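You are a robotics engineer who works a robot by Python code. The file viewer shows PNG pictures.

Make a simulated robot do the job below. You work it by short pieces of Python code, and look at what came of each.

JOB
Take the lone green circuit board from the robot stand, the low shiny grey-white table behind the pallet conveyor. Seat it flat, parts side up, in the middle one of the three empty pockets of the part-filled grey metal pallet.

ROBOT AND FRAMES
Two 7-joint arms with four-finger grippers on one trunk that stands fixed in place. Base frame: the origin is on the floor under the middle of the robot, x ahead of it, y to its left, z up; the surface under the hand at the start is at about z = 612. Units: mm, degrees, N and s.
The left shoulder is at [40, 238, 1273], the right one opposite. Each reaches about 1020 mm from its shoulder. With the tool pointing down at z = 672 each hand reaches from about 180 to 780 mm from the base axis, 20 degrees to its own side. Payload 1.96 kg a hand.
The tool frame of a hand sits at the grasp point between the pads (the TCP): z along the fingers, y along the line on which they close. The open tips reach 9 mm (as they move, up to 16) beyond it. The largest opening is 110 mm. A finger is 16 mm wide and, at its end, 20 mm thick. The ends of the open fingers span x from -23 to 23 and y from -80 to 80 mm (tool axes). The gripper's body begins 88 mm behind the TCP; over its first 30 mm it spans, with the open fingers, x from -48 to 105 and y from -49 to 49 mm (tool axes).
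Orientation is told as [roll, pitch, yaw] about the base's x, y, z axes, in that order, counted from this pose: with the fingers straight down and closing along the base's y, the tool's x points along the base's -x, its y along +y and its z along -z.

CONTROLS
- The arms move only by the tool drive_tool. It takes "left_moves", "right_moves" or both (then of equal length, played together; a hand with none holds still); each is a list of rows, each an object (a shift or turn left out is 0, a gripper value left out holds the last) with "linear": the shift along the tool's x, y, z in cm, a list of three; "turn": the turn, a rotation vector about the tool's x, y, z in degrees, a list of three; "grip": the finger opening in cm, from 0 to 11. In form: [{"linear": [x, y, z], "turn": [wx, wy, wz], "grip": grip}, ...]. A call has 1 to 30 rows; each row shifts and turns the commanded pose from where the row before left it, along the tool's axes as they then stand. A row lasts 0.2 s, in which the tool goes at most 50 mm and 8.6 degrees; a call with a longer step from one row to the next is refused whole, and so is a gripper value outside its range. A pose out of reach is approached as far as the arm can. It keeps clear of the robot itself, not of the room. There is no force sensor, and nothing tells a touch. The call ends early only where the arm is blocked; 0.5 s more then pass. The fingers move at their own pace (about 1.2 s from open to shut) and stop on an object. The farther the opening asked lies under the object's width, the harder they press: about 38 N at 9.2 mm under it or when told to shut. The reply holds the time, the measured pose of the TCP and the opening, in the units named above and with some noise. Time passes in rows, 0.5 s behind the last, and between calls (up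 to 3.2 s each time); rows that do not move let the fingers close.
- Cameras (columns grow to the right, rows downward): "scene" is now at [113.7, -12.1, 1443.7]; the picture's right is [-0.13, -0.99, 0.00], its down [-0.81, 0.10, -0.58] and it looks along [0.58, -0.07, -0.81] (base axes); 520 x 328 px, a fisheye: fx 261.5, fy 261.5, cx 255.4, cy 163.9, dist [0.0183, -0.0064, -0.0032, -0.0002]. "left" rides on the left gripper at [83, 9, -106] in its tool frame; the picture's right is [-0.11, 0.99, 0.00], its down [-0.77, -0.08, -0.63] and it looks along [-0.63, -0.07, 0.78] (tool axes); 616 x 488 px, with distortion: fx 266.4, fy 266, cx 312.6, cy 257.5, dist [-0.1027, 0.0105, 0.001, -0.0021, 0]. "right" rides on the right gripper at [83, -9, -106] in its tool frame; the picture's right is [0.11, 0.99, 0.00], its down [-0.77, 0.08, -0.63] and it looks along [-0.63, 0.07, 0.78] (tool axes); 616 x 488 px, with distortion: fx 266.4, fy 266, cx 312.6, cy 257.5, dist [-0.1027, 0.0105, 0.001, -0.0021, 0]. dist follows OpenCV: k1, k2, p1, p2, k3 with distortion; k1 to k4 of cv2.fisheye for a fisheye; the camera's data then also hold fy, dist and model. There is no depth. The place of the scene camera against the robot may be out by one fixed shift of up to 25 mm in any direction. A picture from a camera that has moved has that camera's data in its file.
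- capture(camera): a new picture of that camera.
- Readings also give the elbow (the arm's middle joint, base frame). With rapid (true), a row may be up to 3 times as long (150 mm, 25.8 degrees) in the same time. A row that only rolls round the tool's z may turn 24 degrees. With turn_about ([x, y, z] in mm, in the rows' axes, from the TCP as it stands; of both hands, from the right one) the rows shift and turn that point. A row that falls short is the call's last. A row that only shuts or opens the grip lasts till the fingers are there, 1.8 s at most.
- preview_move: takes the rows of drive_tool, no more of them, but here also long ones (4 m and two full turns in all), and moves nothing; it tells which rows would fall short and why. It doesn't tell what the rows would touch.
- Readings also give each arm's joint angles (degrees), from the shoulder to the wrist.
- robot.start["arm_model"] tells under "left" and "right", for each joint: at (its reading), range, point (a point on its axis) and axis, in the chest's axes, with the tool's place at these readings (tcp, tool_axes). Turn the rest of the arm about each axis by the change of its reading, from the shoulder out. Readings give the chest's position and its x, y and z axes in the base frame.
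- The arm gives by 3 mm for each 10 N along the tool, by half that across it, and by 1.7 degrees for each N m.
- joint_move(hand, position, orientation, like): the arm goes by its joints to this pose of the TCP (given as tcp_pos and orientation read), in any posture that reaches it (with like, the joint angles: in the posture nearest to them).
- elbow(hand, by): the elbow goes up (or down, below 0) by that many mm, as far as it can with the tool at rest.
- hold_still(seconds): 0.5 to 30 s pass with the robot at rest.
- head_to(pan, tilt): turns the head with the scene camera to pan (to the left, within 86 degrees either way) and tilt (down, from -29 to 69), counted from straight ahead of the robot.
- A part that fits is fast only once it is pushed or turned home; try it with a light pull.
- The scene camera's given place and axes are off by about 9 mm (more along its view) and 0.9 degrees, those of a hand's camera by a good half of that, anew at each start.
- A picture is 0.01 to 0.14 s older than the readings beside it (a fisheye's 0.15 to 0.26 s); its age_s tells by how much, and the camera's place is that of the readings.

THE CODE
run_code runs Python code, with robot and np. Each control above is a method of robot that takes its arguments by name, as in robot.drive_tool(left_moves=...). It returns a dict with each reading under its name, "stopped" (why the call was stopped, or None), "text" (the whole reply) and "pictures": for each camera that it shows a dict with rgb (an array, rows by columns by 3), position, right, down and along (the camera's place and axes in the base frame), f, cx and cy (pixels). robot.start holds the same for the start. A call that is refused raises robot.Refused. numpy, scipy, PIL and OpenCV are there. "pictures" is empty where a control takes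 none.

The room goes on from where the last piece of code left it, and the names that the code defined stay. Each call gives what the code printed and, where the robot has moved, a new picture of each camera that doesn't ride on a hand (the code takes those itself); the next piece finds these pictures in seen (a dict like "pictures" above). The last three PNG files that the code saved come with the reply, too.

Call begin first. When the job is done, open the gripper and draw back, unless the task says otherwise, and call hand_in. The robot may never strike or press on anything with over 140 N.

Request:
begin()

```text
The code runs in /workdir/runs/start0.
clock: 0.0
left_tcp_pos: [473.1, 237.3, 1086.0]
left_orientation: [-0.2, 0.0, 4.0]
left_opening: 109.7
left_joint angles: [94.2, 50.3, -88.5, 124.4, -122.1, 112.8, -138.7]
left_elbow: [348.9, 558.0, 1297.3]
right_tcp_pos: [508.0, -146.2, 1127.4]
right_orientation: [0.0, 0.0, 3.7]
right_opening: 109.9
right_joint angles: [111.4, 35.4, -105.3, 115.4, -104.6, 96.4, -136.7]
right_elbow: [395.7, -468.7, 1402.8]
chest position: [0.3, -0.9, 1272.9]
chest axes: [[1.0, 0.0, 0.0], [0.0, 1.0, 0.0], [0.0, 0.0, 1.0]]
head pan, tilt: [-7.3, 54.6]
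at 0 s; pictures: scene
```

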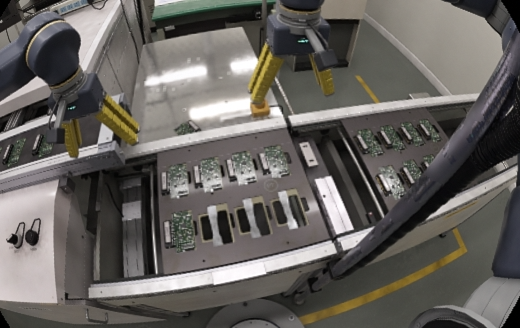

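```python
from PIL import Image
import cv2, json
print(robot.start.keys())
print(robot.start['arm_model'])
def save(p,name,s=2):
    im=Image.fromarray(p['rgb']); im=im.resize((im.width*s,im.height*s),Image.LANCZOS); im.save(name)
P={}
for c in ['scene','left','right']:
    r=robot.capture(camera=c); p=r['pictures'][c]; P[c]=p
    print({k:v for k,v in p.items() if k!='rgb'})
    save(p,c+'.png',3 if c=='scene' else 2)
print(r['text'])
```

```text
dict_keys(['stopped', 'text', 'clock', 'left_tcp_pos', 'left_orientation', 'left_opening', 'left_joint angles', 'left_elbow', 'right_tcp_pos', 'right_orientation', 'right_opening', 'right_joint angles', 'right_elbow', 'chest position', 'chest axes', 'head pan, tilt', 'pictures', 'arm_model'])
{'left': {'at': [94.17, 50.31, -88.52, 124.4, -122.06, 112.79, -138.74], 'range': [[-66.0, 170.0], [-23.0, 147.0], [-147.0, 147.0], [2.0, 144.0], [-164.0, 164.0], [-164.0, 164.0], [-172.0, 172.0]], 'point': [[40.0, 161.1, 0.0], [40.0, 238.3, 0.0], [124.6, 340.5, 6.2], [347.2, 557.7, 23.3], [408.7, 461.1, 30.6], [472.2, 236.5, 40.2], [472.1, 236.5, -14.8]], 'axis': [[0.0, -1.0, 0.0], [-0.0728, 0.0, 0.9973], [-0.637, -0.7695, -0.0465], [0.0926, -0.0165, -0.9956], [-0.2717, 0.9615, -0.0412], [0.5246, 0.6898, 0.499], [0.0007, 0.0012, 1.0]], 'slides': [False, False, False, False, False, False, False], 'tcp': [472.0, 236.2, -187.6], 'tool_axes': [[-0.9976, -0.0698, 0.0008], [-0.0698, 0.9976, -0.0011], [-0.0007, -0.0012, -1.0]]}, 'right': {'at': [111.38, 35.44, -105.35, 115.4, -104.56, 96.45, -136.67], 'range': [[-66.0, 170.0], [-23.0, 147.0], [-147.0, 147.0], [2.0, 144.0], [-164.0, 164.0], [-164.0, 164.0], [-172.0, 172.0]], 'point': [[40.0, -161.1, 0.0], [40.0, -238.3, 0.0], [140.7, -315.3, 39.4], [396.1, -468.9, 130.0], [453.1, -369.7, 120.0],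 [507.3, -145.9, 81.3], [507.3, -145.9, 26.3]], 'axis': [[0.0, -1.0, 0.0], [0.3645, 0.0, -0.9312], [0.7587, -0.5798, 0.297], [-0.2086, 0.2156, 0.9539], [0.232, 0.9585, -0.1659], [-0.6348, 0.589, -0.5002], [0.0001, 0.0001, -1.0]], 'slides': [False, False, False, False, False, False, False], 'tcp': [507.3, -145.9, -146.6], 'tool_axes': [[-0.9978, -0.0667, -0.0001], [-0.0667, 0.9978, 0.0001], [0.0001, 0.0001, -1.0]]}}
{'position': array([ 113.7,  -12.1, 1443.7]), 'right': array([-0.1278, -0.9918,  0.    ]), 'down': array([-0.808 ,  0.1041, -0.5799]), 'along': array([ 0.5752, -0.0741, -0.8147]), 'f': 261.5, 'cx': 255.4, 'cy': 163.9, 'fy': 261.5, 'dist': array([ 0.0183, -0.0064, -0.0032, -0.0002]), 'model': 'fisheye', 'age_s': 0.177}
{'position': array([ 388.9,  239.4, 1191. ]), 'right': array([ 3.460e-02,  9.994e-01, -1.000e-04]), 'down': array([ 0.7772, -0.0269,  0.6286]), 'along': array([ 0.6283, -0.0218, -0.7776]), 'f': 266.4, 'cx': 312.6, 'cy': 257.5, 'fy': 266.0, 'dist': array([-0.1027,  0.0105,  0.001 , -0.0021,  0.    ]), 'model': 'radial', 'age_s': 0.033}
{'position': array([ 424.5, -161.6, 1232.5]), 'right': array([-1.726e-01,  9.850e-01,  8.000e-04]), 'down': array([0.765 , 0.1336, 0.63  ]), 'along': array([ 0.6203,  0.1094, -0.7767]), 'f': 266.4, 'cx': 312.6, 'cy': 257.5, 'fy': 266.0, 'dist': array([-0.1027,  0.0105,  0.001 , -0.0021,  0.    ]), 'model': 'radial', 'age_s': 0.027}
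taken
at 0 s; pictures: scene.png, left.png, right.png
```

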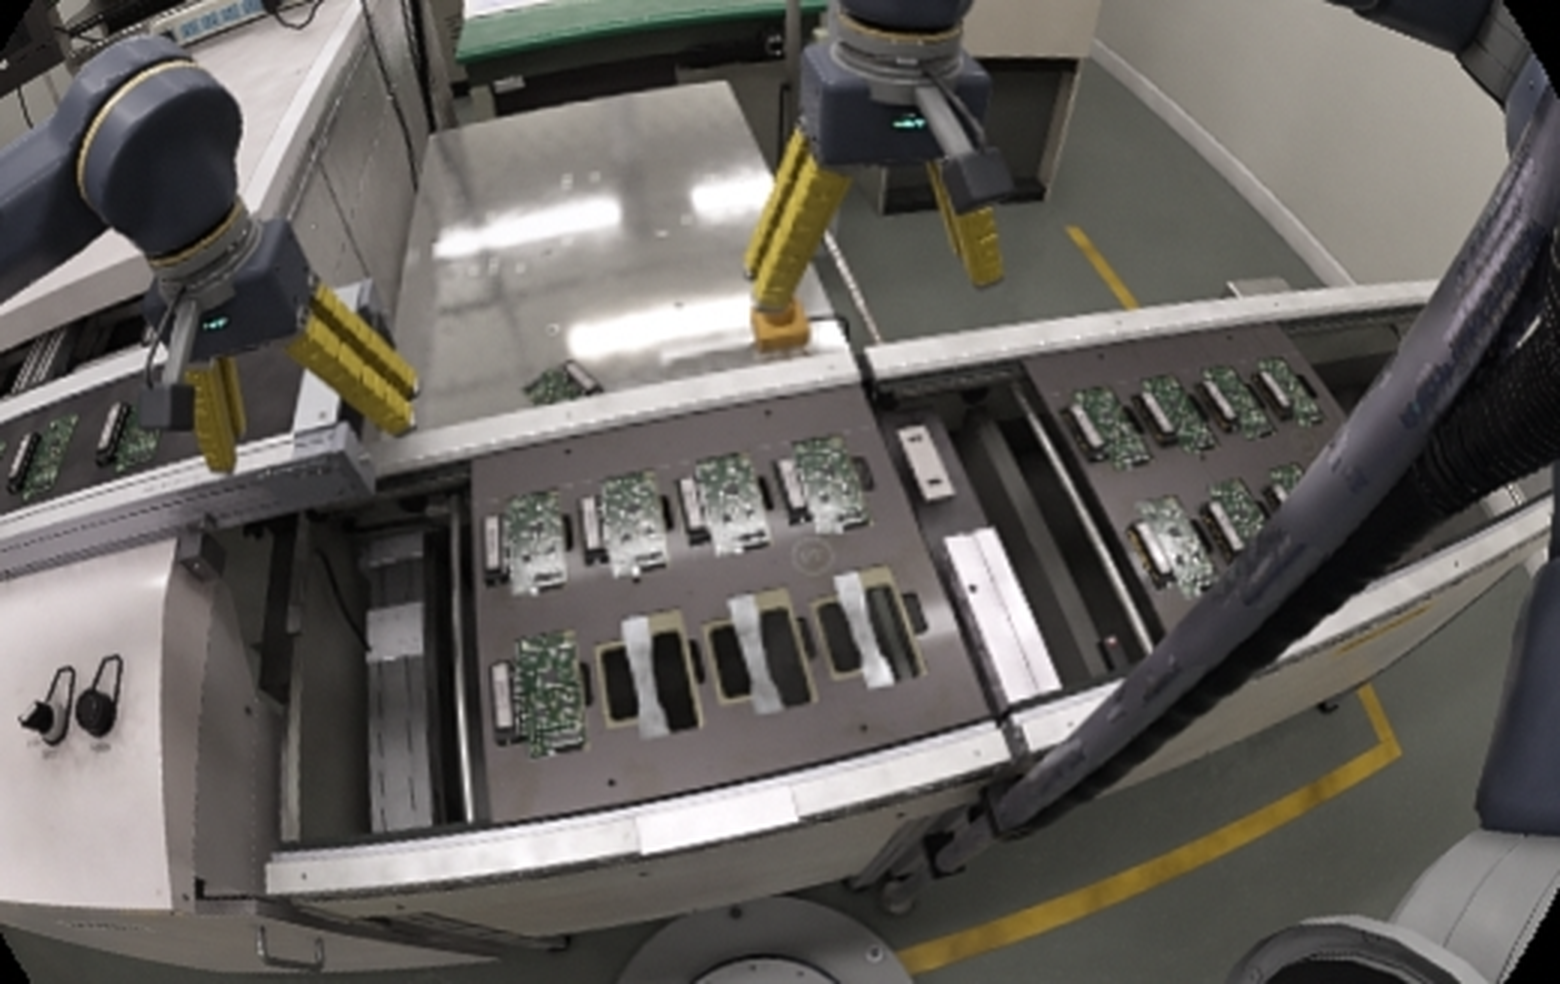

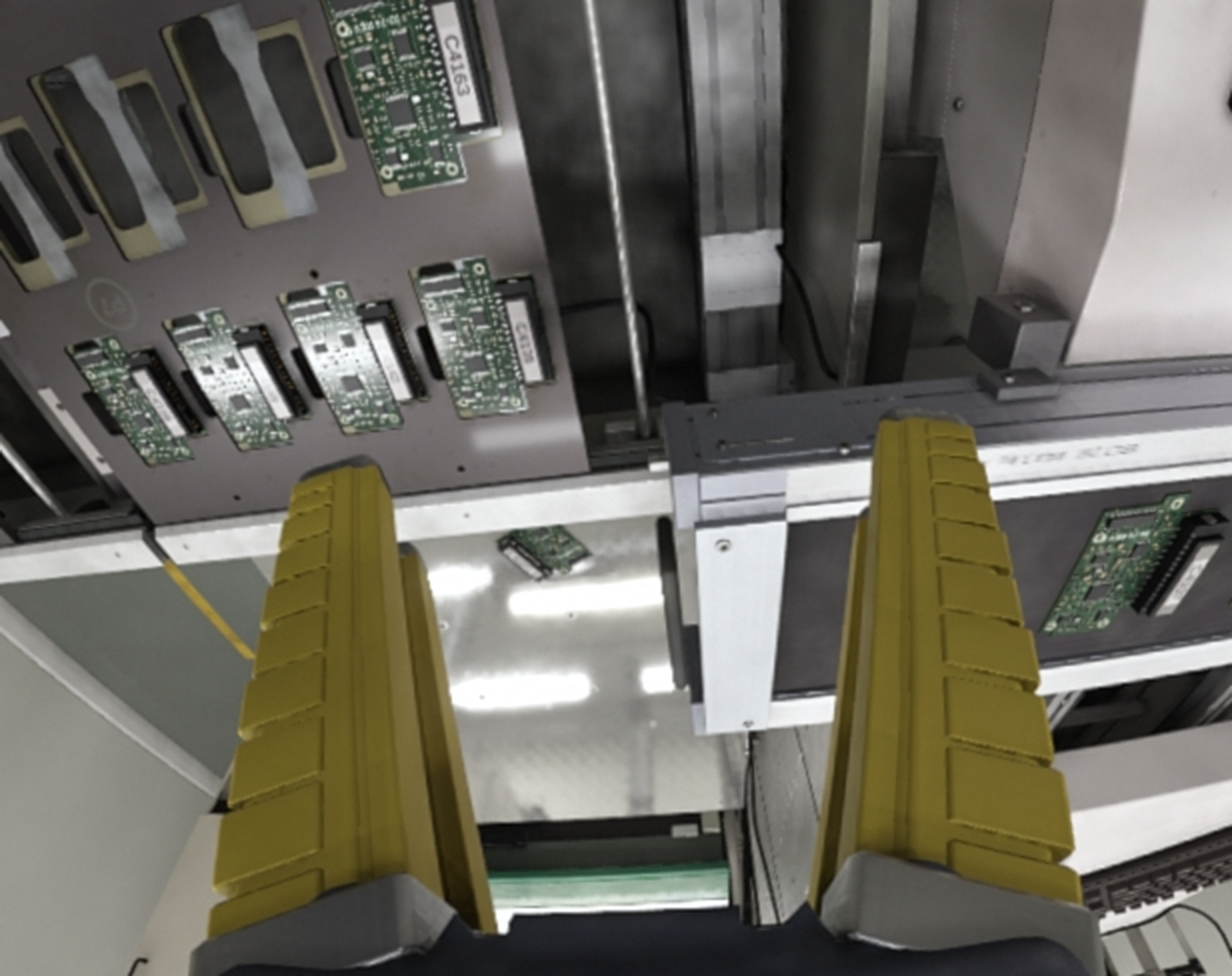

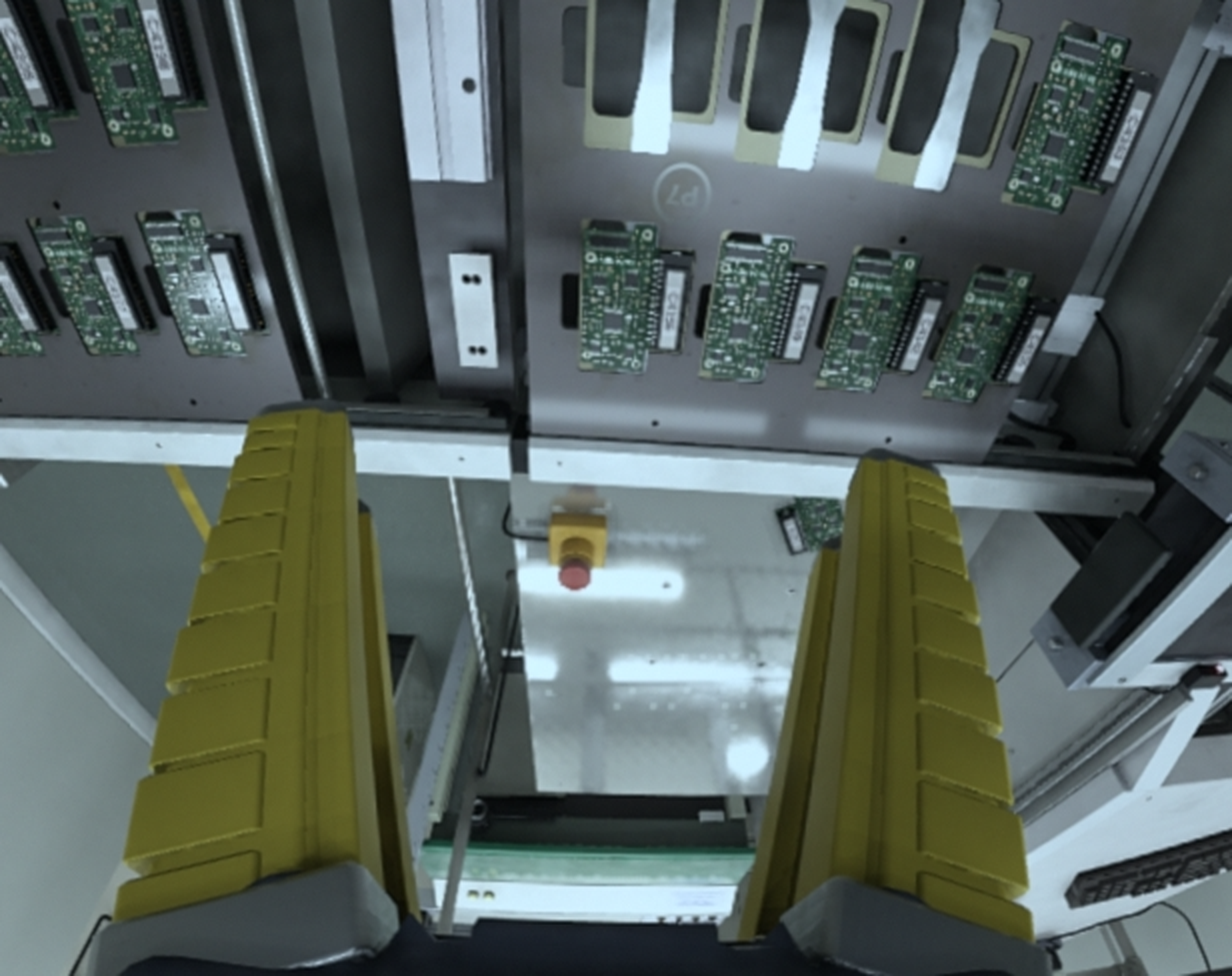

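```python
from scipy.spatial.transform import Rotation as Rot
def Kof(p): return np.array([[p['f'],0,p['cx']],[0,p['fy'],p['cy']],[0,0,1.]])
def Rof(p):
    R=np.array([p['right'],p['down'],p['along']],float).T
    u,s,vt=np.linalg.svd(R); return u@vt
def ray(p,uv):
    a=np.array(uv,float).reshape(-1,1,2)
    if p['model']=='fisheye': n=cv2.fisheye.undistortPoints(a,Kof(p),np.array(p['dist'],float))
    else: n=cv2.undistortPointsIter(a,Kof(p),np.array(p['dist'],float),None,None,(3,100,1e-9))
    n=n.reshape(-1,2); d=np.c_[n,np.ones(len(n))]@Rof(p).T
    d/=np.linalg.norm(d,axis=1,keepdims=True)
    return d[0] if np.ndim(uv)==1 else d
def proj(p,X):
    X=np.array(X,float); c=(X.reshape(-1,3)-p['position'])@Rof(p)
    if p['model']=='fisheye': uv,_=cv2.fisheye.projectPoints(c.reshape(-1,1,3),np.zeros(3),np.zeros(3),Kof(p),np.array(p['dist'],float))
    else: uv,_=cv2.projectPoints(c.reshape(-1,1,3),np.zeros(3),np.zeros(3),Kof(p),np.array(p['dist'],float))
    uv=uv.reshape(-1,2); return uv[0] if X.ndim==1 else uv
def onz(p,uv,z):
    d=ray(p,uv); o=p['position']
    if d.ndim==1: return o+d*(z-o[2])/d[2]
    return o+d*((z-o[2])/d[:,2])[:,None]
def tri(obs):
    A=np.zeros((3,3));b=np.zeros(3)
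    for p,uv in obs:
        d=ray(p,uv);M=np.eye(3)-np.outer(d,d);A+=M;b+=M@p['position']
    X=np.linalg.solve(A,b)
    return X,[np.round(proj(p,X)-uv,1).tolist() for p,uv in obs]
np.set_printoptions(precision=1,suppress=True)
S,L,R_=P['scene'],P['left'],P['right']
def T(s=None,l=None,r=None):
    o=[]
    if s: o.append((S,(np.array(s)+.5)/3-.5))
    if l: o.append((L,(np.array(l)+.5)/2-.5))
    if r: o.append((R_,(np.array(r)+.5)/2-.5))
    return tri(o)
print('P7',T((811,555),(110,303),(682,192)))
print('hole',T((568,451),(461,468),(888,440)))
print('hole',T((768,412),(237,497),(655,423)))
print('hole mid',T(None,(314,273),(902,240)))
print('board conn',T((582,377),(522,558),(792,530)))
print('rail gap',T((852,345),(165,560),(520,475)))
print('mid pocket strap far',T((742,597),(172,248),(796,168)))
print('estop',T((780,330),None,(578,540)))
```

```text
P7 (array([ 462.6, -108.4,  850.4]), [[4.6, -1.1], [2.9, -1.9], [7.2, 2.2]])
hole (array([611.7, 110.1, 847.1]), [[4.3, -0.8], [4.1, -1.6], [4.7, 1.3]])
hole (array([631.2, -91.6, 850.4]), [[3.9, -0.4], [2.3, -0.6], [5.5, 1.4]])
hole mid (array([460.9,  38.9, 845.5]), [[-0.4, -1.2], [-0.3, 1.1]])
board conn (array([795.7, 114.8, 757.9]), [[3.9, 0.5], [2.6, -0.2], [3.7, 1.9]])
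rail gap (array([ 691.4, -191.5,  867.8]), [[4.6, 1.4], [0.9, 1.7], [7.6, 2.7]])
mid pocket strap far (array([433. , -42.4, 847.9]), [[4.2, -2.1], [4.2, -3.5], [5.7, 0.9]])
estop (array([ 926.6, -138.4,  679.7]), [[0.8, 1.0], [0.8, 1.7]])
at 0 s; pictures: none, as the robot has not moved
```

```python
R0=np.diag([-1.,1,-1])
def Rrpy(o): return Rot.from_euler('xyz',o,degrees=True).as_matrix()@R0
def rpy(R): return Rot.from_matrix(R@R0.T).as_euler('xyz',degrees=True)
ST={'r':robot.start}
def pose(h):
    r=ST['r']; return np.array(r[h+'_tcp_pos'],float),Rrpy(r[h+'_orientation'])
def rows_to(p0,Ra,p1,Rb,step=30,ang=6,grip=None):
    rv=Rot.from_matrix(Ra.T@Rb).as_rotvec()
    n=int(max(1,np.ceil(np.linalg.norm(p1-p0)/step),np.ceil(np.degrees(np.linalg.norm(rv))/ang)))
    rows=[];R=Ra.copy()
    for i in range(n):
        d=R.T@((p1-p0)/n)
        row={'linear':(d/10).tolist(),'turn':np.degrees(rv/n).tolist()}
        if grip is not None: row['grip']=grip
        rows.append(row); R=R@Rot.from_rotvec(rv/n).as_matrix()
    return rows
def show(h):
    r=ST['r']; print(h,'pos',r[h+'_tcp_pos'],'ori',r[h+'_orientation'],'open',r[h+'_opening'],'J',r[h+'_joint angles'],'elb',r[h+'_elbow'],'stopped',r['stopped'],'t',r['clock'])
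def drive(h,rows):
    for i in range(0,len(rows),30):
        r=robot.drive_tool(**{h+'_moves':rows[i:i+30]}); ST['r']=r
        if r['stopped']: print(r['text']); break
    return r
def move(h,pos,ori=None,step=30,ang=6,grip=None):
    p0,Ra=pose(h); Rb=Ra if ori is None else (Rrpy(ori) if np.ndim(ori)==1 else ori)
    r=drive(h,rows_to(p0,Ra,np.array(pos,float),Rb,step,ang,grip)); show(h); return r
def prev(h,wps):
    p0,Ra=pose(h); rows=[]
    for pos,ori in wps:
        Rb=Rrpy(ori) if np.ndim(ori)==1 else ori
        rows+=rows_to(p0,Ra,np.array(pos,float),Rb,1e4,1e3); p0=np.array(pos,float);Ra=Rb
    r=robot.preview_move(**{h+'_moves':rows}); print(r['text']); return r
CAP={}
def cap(c,name,s=2):
    r=robot.capture(camera=c); p=r['pictures'][c]
    if c!='scene':
        p['tcp']=pose(c); p['open']=ST['r'][c+'_opening']
    CAP[name]=p; save(p,name+'.png',s); return p
prev('left',[([700,150,1086],[0,0,0])])
r=move('left',[700,150,1086],[0,0,0])
print(r['text'], r['pictures'].keys())
cap('left','l1');
```

```text
every row is in reach
left pos [698.6, 147.8, 1084.9] ori [0.0, 0.2, 0.2] open 109.7 J [95.6, 24.5, -94.1, 74.9, -119.6, 109.1, -164.5] elb [456.0, 393.9, 1310.6] stopped None t 2.3
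clock: 2.3
left_tcp_pos: [698.6, 147.8, 1084.9]
left_orientation: [0.0, 0.2, 0.2]
left_opening: 109.7
left_joint angles: [95.6, 24.5, -94.1, 74.9, -119.6, 109.1, -164.5]
left_elbow: [456.0, 393.9, 1310.6]
right_tcp_pos: [507.9, -146.0, 1127.5]
right_orientation: [0.0, 0.0, 3.7]
right_opening: 109.9
right_joint angles: [111.4, 35.4, -105.4, 115.4, -104.6, 96.5, -136.7]
right_elbow: [395.7, -468.7, 1402.8]
left joints allow a turn about the tool's z of: [10.0, -360.0]
chest position: [0.2, -0.7, 1272.9]
chest axes: [[1.0, 0.0001, 0.0001], [-0.0001, 1.0, -0.0002], [-0.0001, 0.0002, 1.0]]
head pan, tilt: [-7.3, 54.6] dict_keys([])
at 2 s; pictures: scene, l1.png
```

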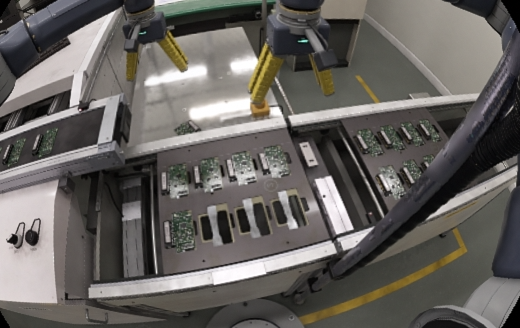

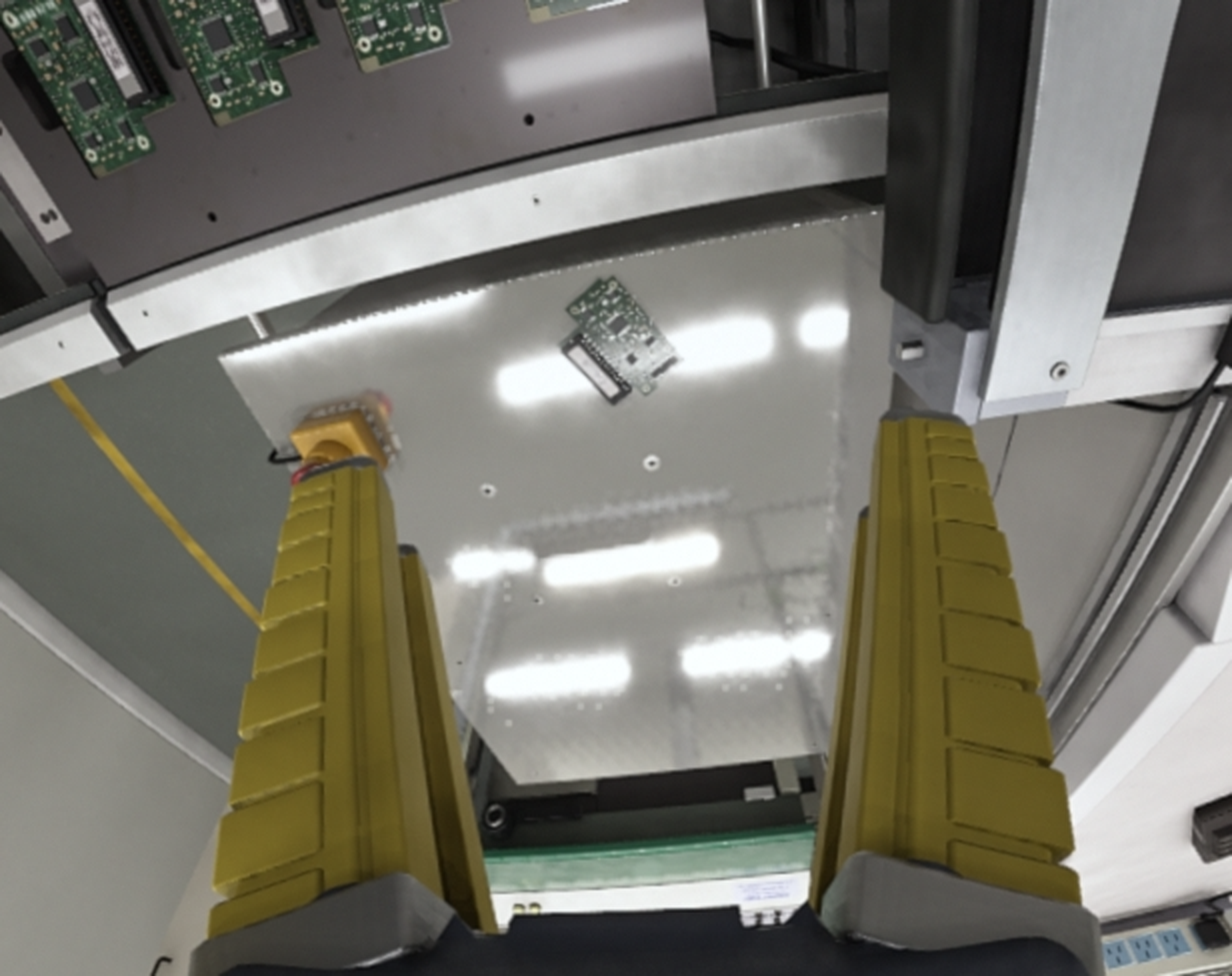

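```python
from PIL import ImageDraw
CAP['S0'],CAP['L0'],CAP['R0']=S,L,R_
def crop(p,box,name,s=8,grid=10,pts=None,lines=None):
    x0,y0,x1,y1=box
    im=Image.fromarray(p['rgb']).crop(box).resize(((x1-x0)*s,(y1-y0)*s),Image.BICUBIC)
    d=ImageDraw.Draw(im)
    f=lambda u,v:((u-x0+.5)*s-.5,(v-y0+.5)*s-.5)
    if grid:
        for x in range(-(-x0//grid)*grid,x1,grid):
            a=f(x,0)[0]; d.line([(a,0),(a,8)],fill='yellow'); d.text((a+2,8),str(x),fill='yellow')
        for y in range(-(-y0//grid)*grid,y1,grid):
            a=f(0,y)[1]; d.line([(0,a),(8,a)],fill='yellow'); d.text((10,a-4),str(y),fill='yellow')
    if pts is not None:
        for u,v in pts:
            a,b=f(u,v); d.ellipse([a-3,b-3,a+3,b+3],outline='red')
    if lines is not None:
        for l in lines: d.line([f(u,v) for u,v in l],fill='red')
    if name: im.save(name)
    return im
crop(CAP['l1'],(265,125,355,215),'a.png',10)
crop(CAP['L0'],(235,245,315,305),'b.png',10)
crop(CAP['R0'],(370,230,450,290),'c.png',10)
```

```text
at 2 s; pictures: a.png, b.png, c.png
```

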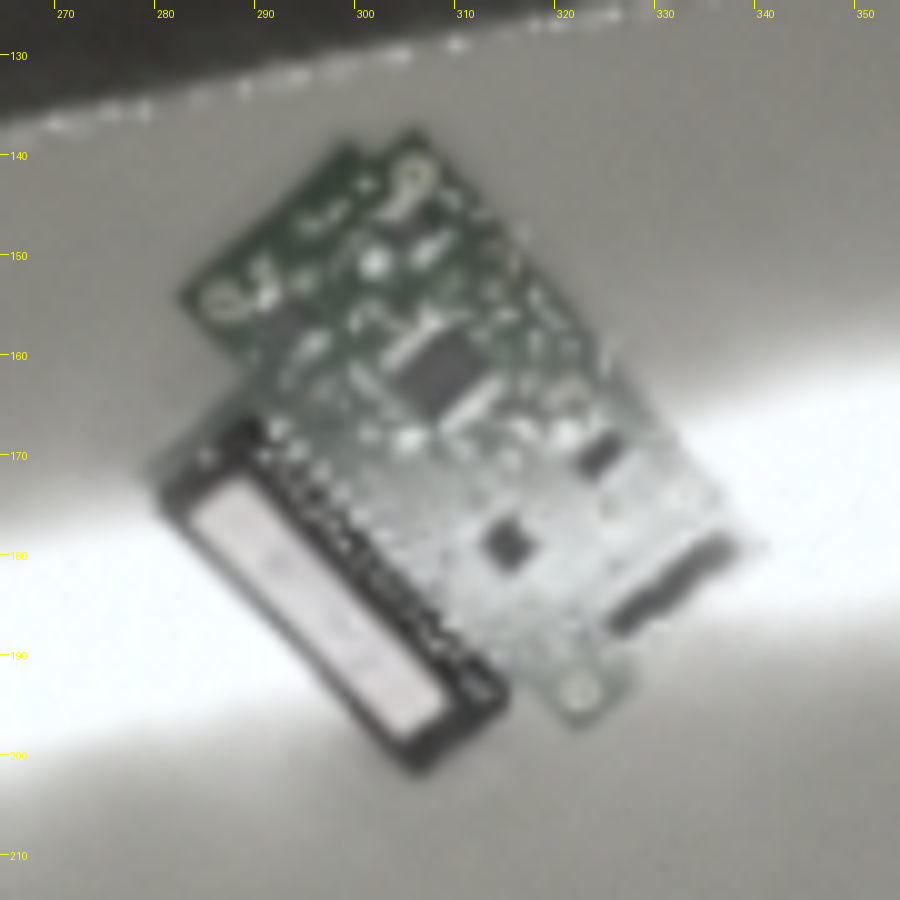

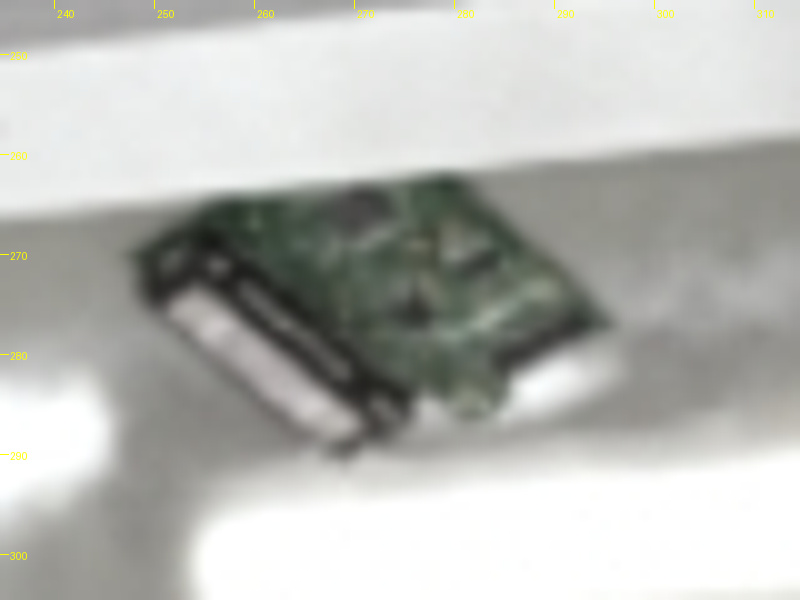

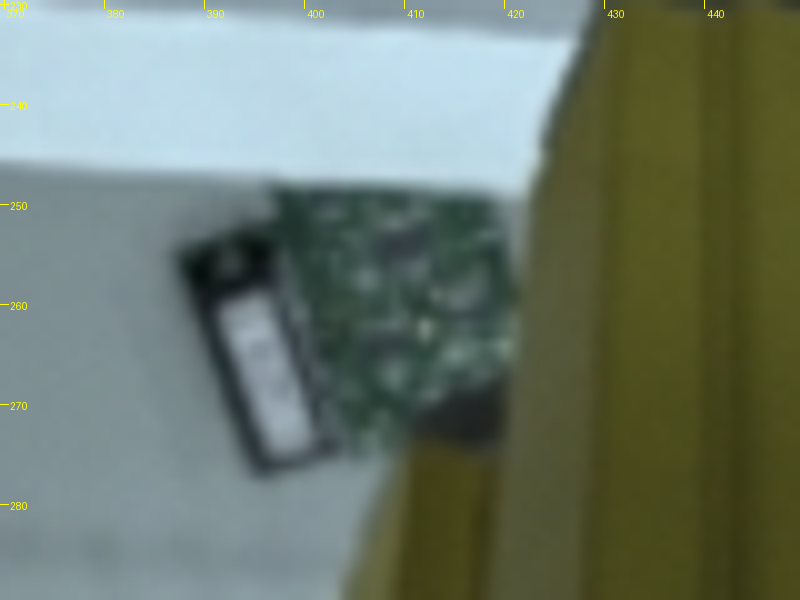

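```python
l1=CAP['l1']
print('chip',tri([(l1,(308.5,162)),(L,(270,265)),(R_,(409.5,253.7))]))
print('chip',tri([(l1,(308.5,162)),(L,(270,265))]))
print('label',tri([(l1,(296.3,185.3)),(L,(261,280.5)),(R_,(396,267))]))
print('ring',tri([(l1,(322.4,193.8)),(L,(282,284.5))]))
h=lambda u,v:((u+.5)/2-.5,(v+.5)/2-.5)
print('hole',tri([(l1,h(529,120)),(L,h(461,468)),(R_,h(888,440))]))
print('hole',tri([(l1,h(212,216)),(L,h(237,497)),(R_,h(655,423))]))
print('rail screw',tri([(l1,h(536,201)),(L,h(467,516))]))
print('upper screw',tri([(l1,h(1060,371)),(L,h(748,723))]))
print('upper corner',tri([(l1,h(981,402)),(L,h(706,731))]))
print('table hole',tri([(l1,h(652,463)),(L,h(571,614))]))
print('table hole',tri([(l1,h(488,490)),(L,h(445,626))]))
for uv in [(887,93),(887,172),(110,292),(135,350),(536,150),(545,215)]: print('rail',onz(l1,h(*uv),868))
```

```text
chip (array([767.2, 133.1, 742.9]), [[-0.8, -0.5], [0.5, -0.6], [-0.1, 1.0]])
chip (array([766.8, 133.5, 746.1]), [[-0.6, -0.2], [0.5, 0.1]])
label (array([802.1, 108.8, 755.7]), [[-0.4, -0.4], [0.3, -0.5], [-0.1, 0.7]])
ring (array([828. , 152.7, 745.5]), [[-0.2, -0.1], [0.2, 0.1]])
hole (array([613.7, 103.2, 844.9]), [[-1.2, 0.5], [0.4, -1.2], [0.3, 0.9]])
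hole (array([632.8, -99.7, 846.9]), [[-0.1, 1.0], [-0.3, -1.0], [0.4, 0.5]])
rail screw (array([653. , 102.6, 859.3]), [[-0.4, -0.1], [0.3, 0.1]])
upper screw (array([ 701.9,  307.3, 1017.9]), [[-1.9, -1.1], [0.9, 0.9]])
upper corner (array([ 714.9,  281.5, 1015. ]), [[-1.4, -0.8], [0.7, 0.6]])
table hole (array([911.2, 152.3, 742.8]), [[-0.5, -0.2], [0.4, 0.1]])
table hole (array([924.7, -16.8, 747.6]), [[0.6, 0.1], [-0.5, -0.0]])
rail [614.7 290.4 868. ]
rail [652.4 295.1 868. ]
rail [ 658.8 -178.5  868. ]
rail [ 698.2 -185.1  868. ]
rail [627.7 109.1 868. ]
rail [659.9 108.  868. ]
at 2 s; pictures: none, as the robot has not moved
```

```python
r=robot.head_to(pan=-45,tilt=35); ST['r']=r
cap('scene','s1',3)
r=robot.head_to(pan=25,tilt=40); ST['r']=r
cap('scene','s2',3)
r=robot.head_to(pan=0,tilt=54); ST['r']=r
```

```text
at 7 s; pictures: scene, s1.png, s2.png
```

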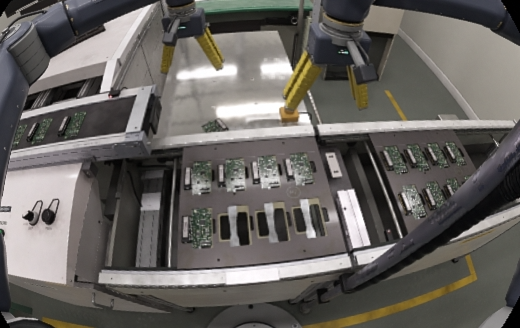

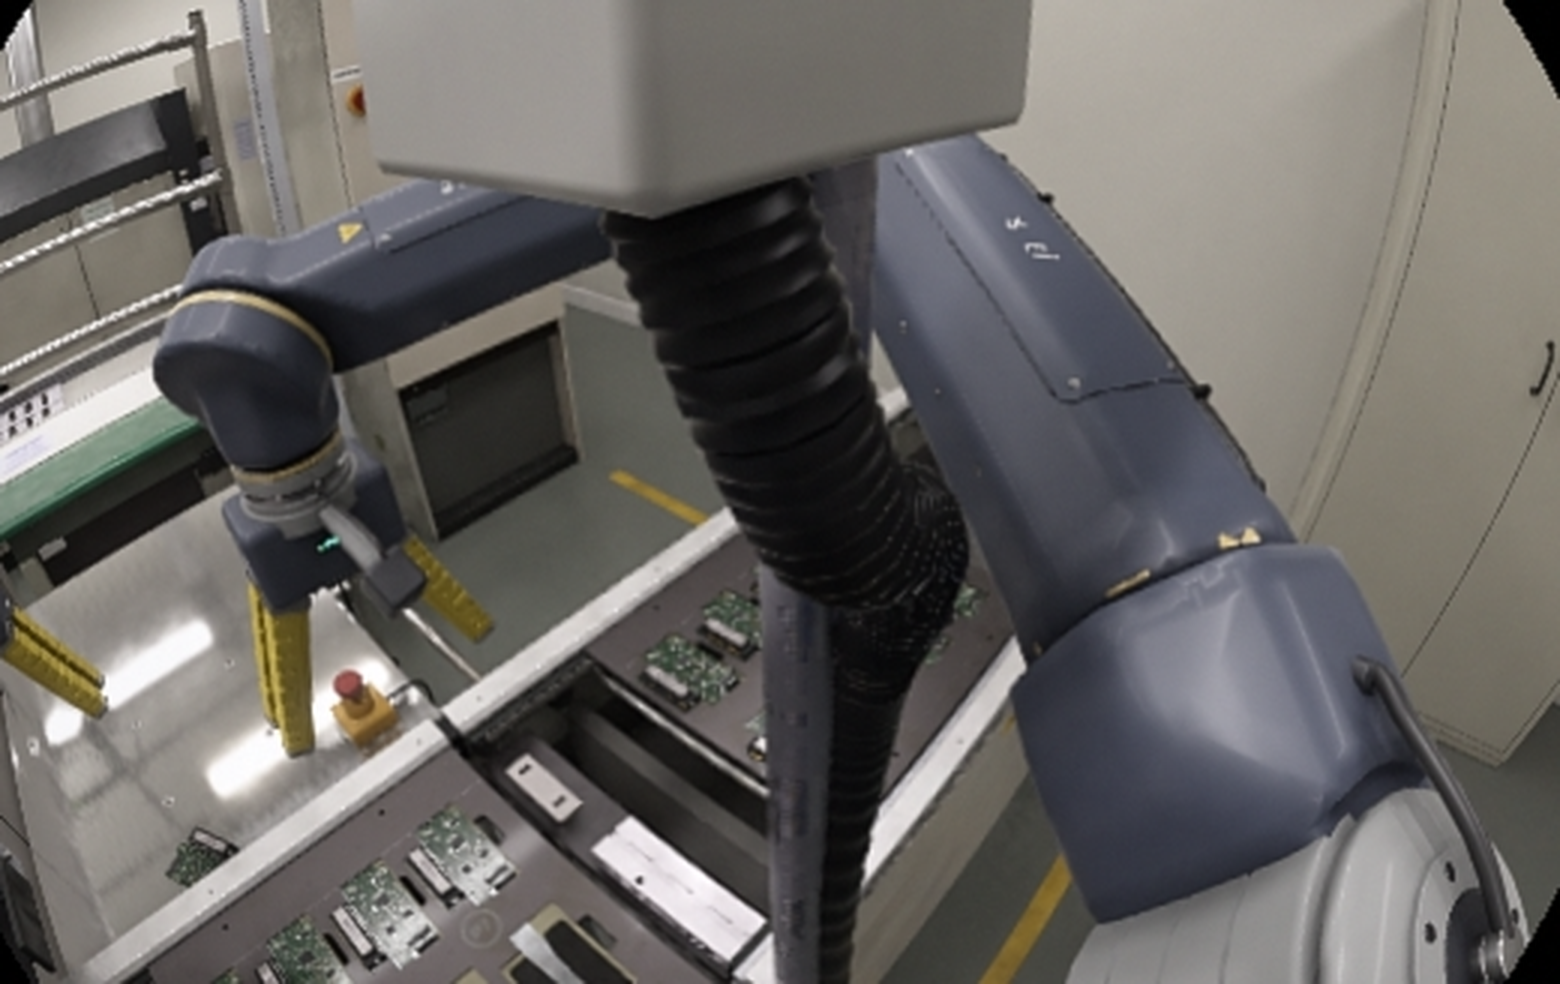

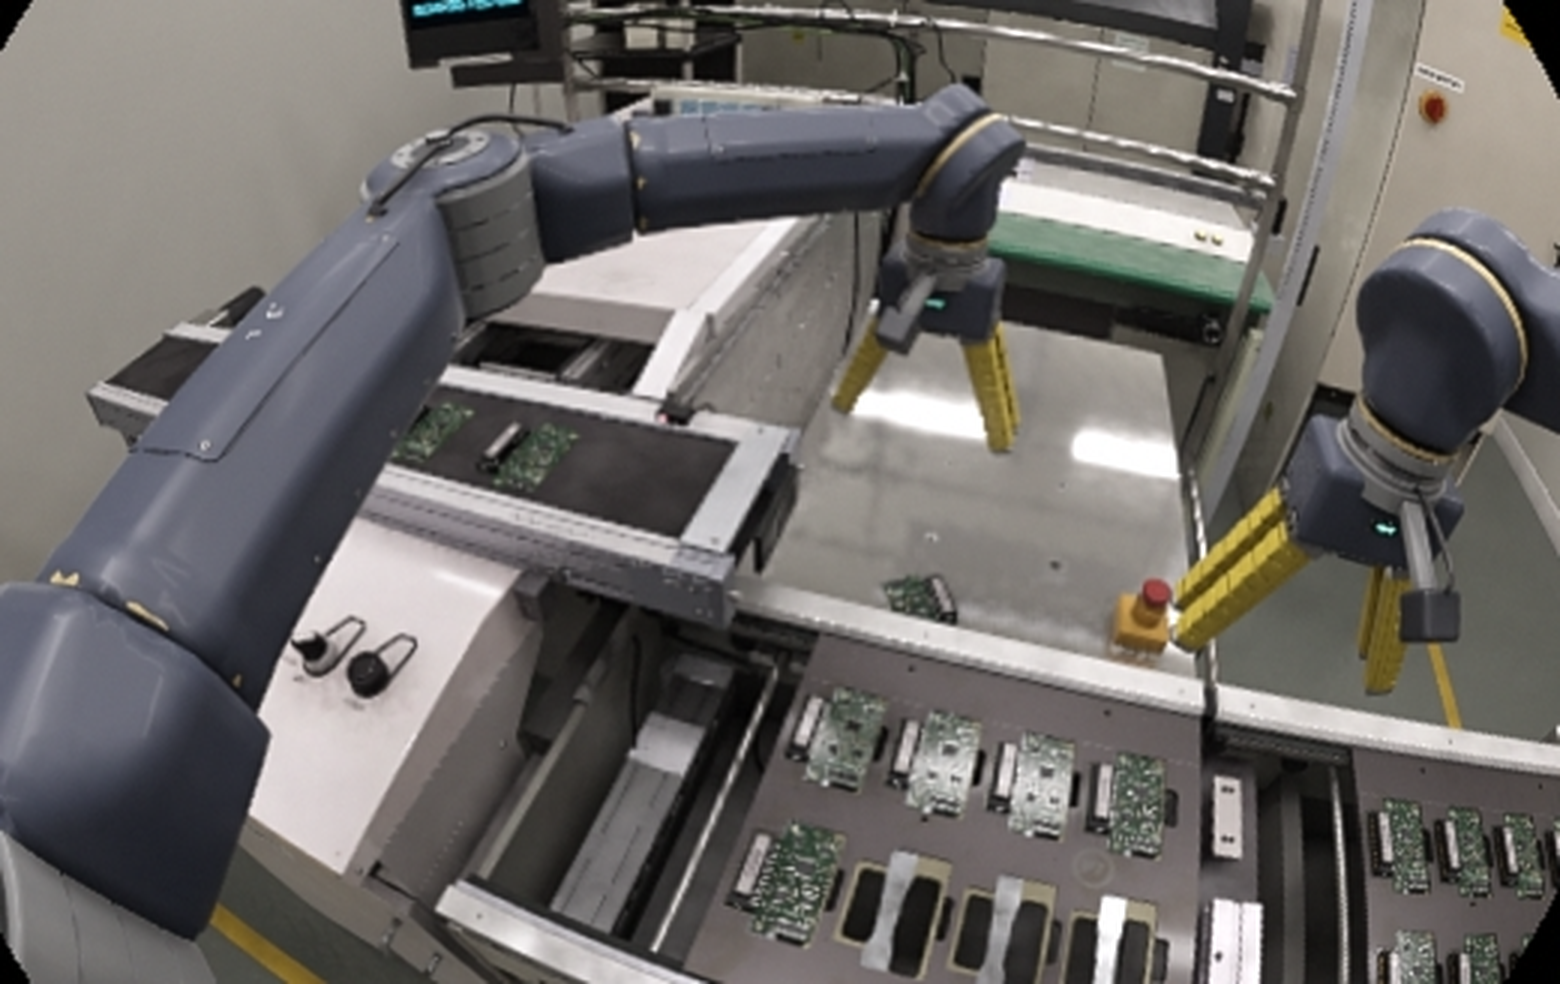

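```python
s1=CAP['s1']
t=lambda u,v:((u+.5)/3-.5,(v+.5)/3-.5)
for uv in [(800,950),(800,700),(850,200)]:
    d=ray(s1,t(*uv)); print(s1['position'],d,np.degrees(np.arctan2(d[1],d[0])))
for uv in [(1000,815),(1200,620),(1400,430)]:
    d=ray(S,t(*uv)); print(d,np.degrees(np.arctan2(d[1],d[0])),onz(S,t(*uv),700))
prev('right',[([580,-330,1130],[0,0,0])])
move('right',[580,-330,1130],[0,0,0])
prev('left',[([520,40,1050],[0,20,10]),([420,0,980],[0,20,10])])
move('left',[520,40,1050],[0,20,10]); cap('left','p1')
move('left',[420,0,980],[0,20,10]); cap('left','p2');
```

```text
[ 104.1  -84.2 1480.5] [ 0.2 -0.3 -0.9] -51.08333681293216
[ 104.1  -84.2 1480.5] [ 0.4 -0.5 -0.8] -48.72123368672374
[ 104.1  -84.2 1480.5] [ 0.6 -0.8 -0.2] -51.09956637488144
[ 0.2 -0.3 -0.9] -63.716370976214144 [ 232.8 -253.2  700. ]
[ 0.3 -0.6 -0.8] -62.38310209170052 [ 396.1 -552.   700. ]
[ 0.4 -0.8 -0.5] -64.63089807669243 [  631.5 -1104.    700. ]
every row is in reach
right pos [578.7, -329.6, 1129.9] ori [0.3, 0.3, 0.3] open 109.9 J [115.1, 50.1, -113.9, 101.3, -105.6, 99.9, -164.2] elb [323.5, -558.8, 1391.4] stopped None t 8.7
every row is in reach
left pos [519.3, 41.6, 1050.6] ori [0.5, 19.9, 10.0] open 109.7 J [86.7, 21.8, -86.4, 94.7, -112.4, 117.2, -135.3] elb [464.2, 371.5, 1250.4] stopped None t 10.7
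left pos [421.1, -2.3, 979.8] ori [-0.1, 20.1, 10.0] open 109.7 J [76.5, 19.4, -85.2, 109.1, -118.3, 111.1, -116.6] elb [455.7, 355.4, 1175.9] stopped None t 12.1
at 12 s; pictures: scene, p1.png, p2.png
```

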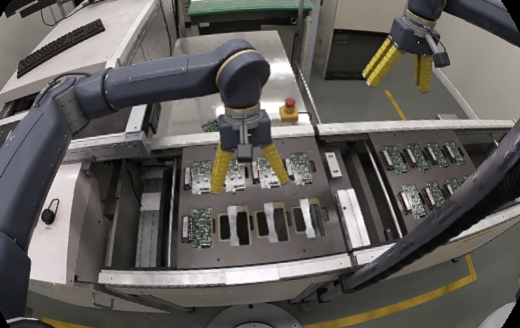

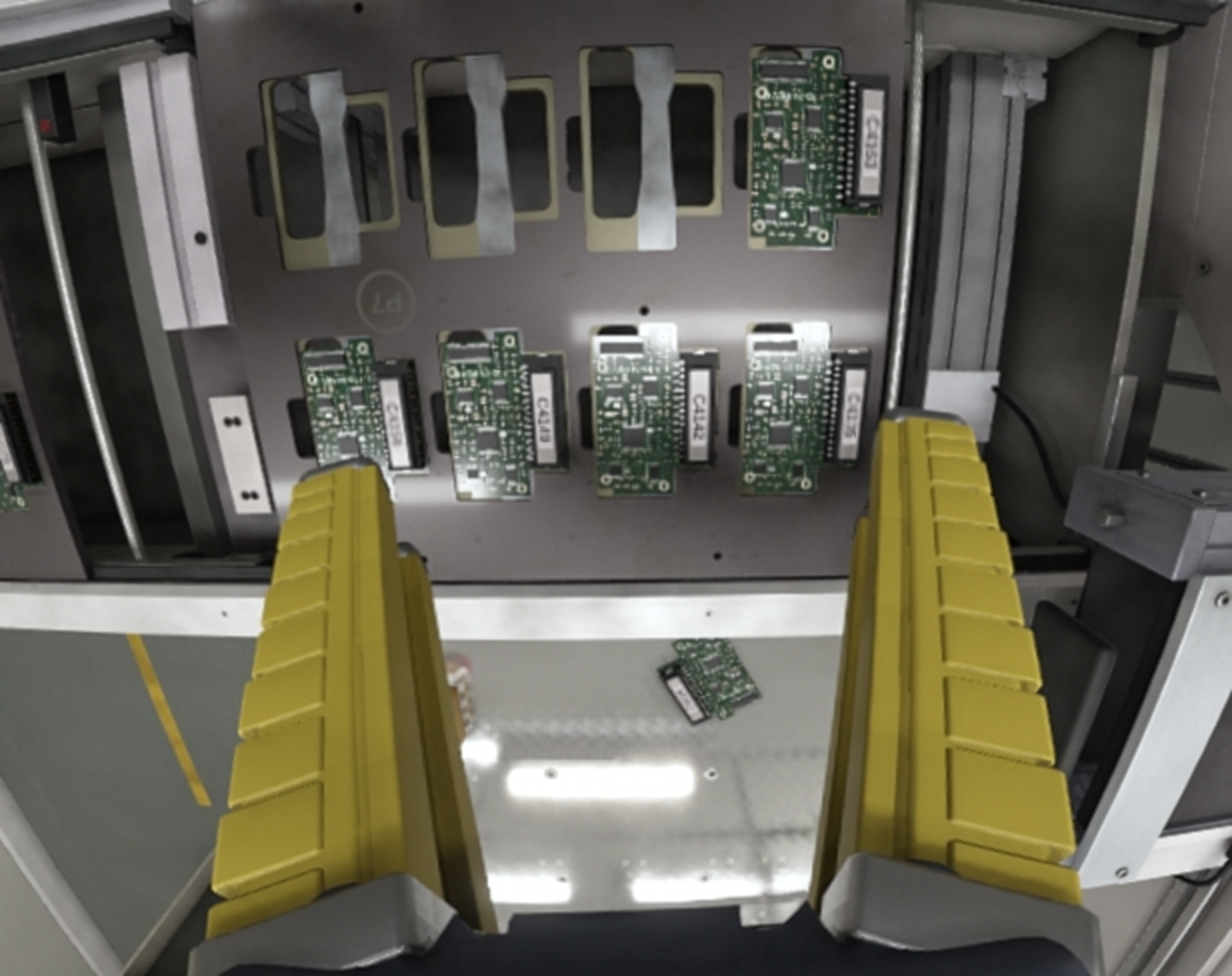

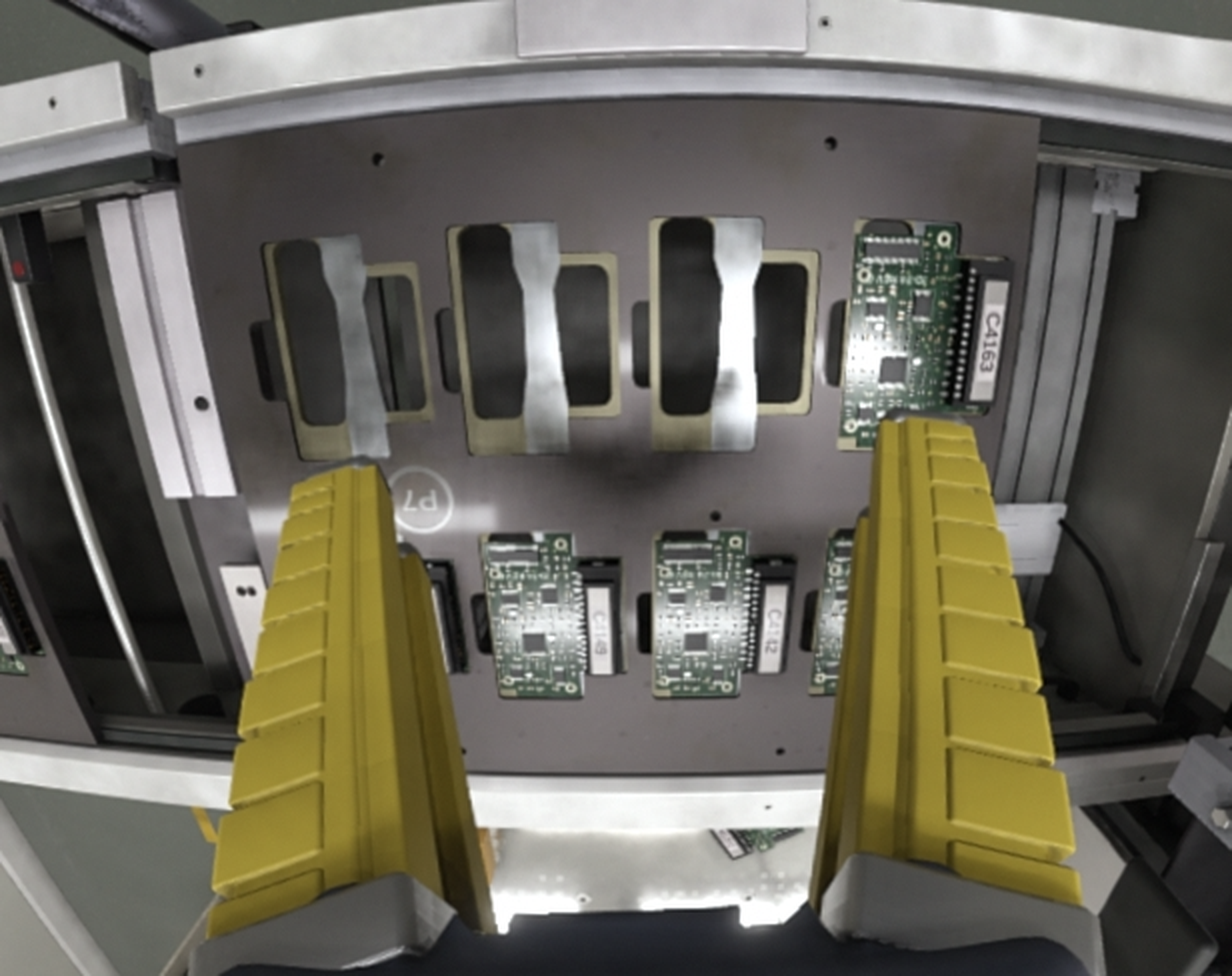

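```python
r=robot.elbow(hand='left',by=100); ST['r']=r; show('left')
move('left',[440,-35,905],[0,25,10]); cap('left','p3')
move('left',[440,110,915],[0,25,10]); cap('left','p4');
```

```text
left pos [421.2, -2.1, 980.0] ori [-0.1, 20.2, 10.0] open 109.7 J [91.7, 18.3, -104.4, 109.0, -97.9, 87.3, -110.1] elb [471.4, 348.1, 1278.9] stopped None t 13.2
left pos [439.4, -31.9, 906.0] ori [0.0, 25.0, 9.8] open 109.7 J [84.1, 12.8, -106.8, 96.2, -96.7, 85.8, -117.8] elb [476.1, 309.3, 1219.2] stopped None t 14.3
left pos [439.4, 109.0, 914.1] ori [-0.2, 25.1, 9.8] open 109.7 J [87.3, 30.2, -110.4, 106.5, -97.4, 86.0, -125.6] elb [436.7, 433.8, 1246.2] stopped None t 15.8
at 16 s; pictures: scene, p3.png, p4.png
```

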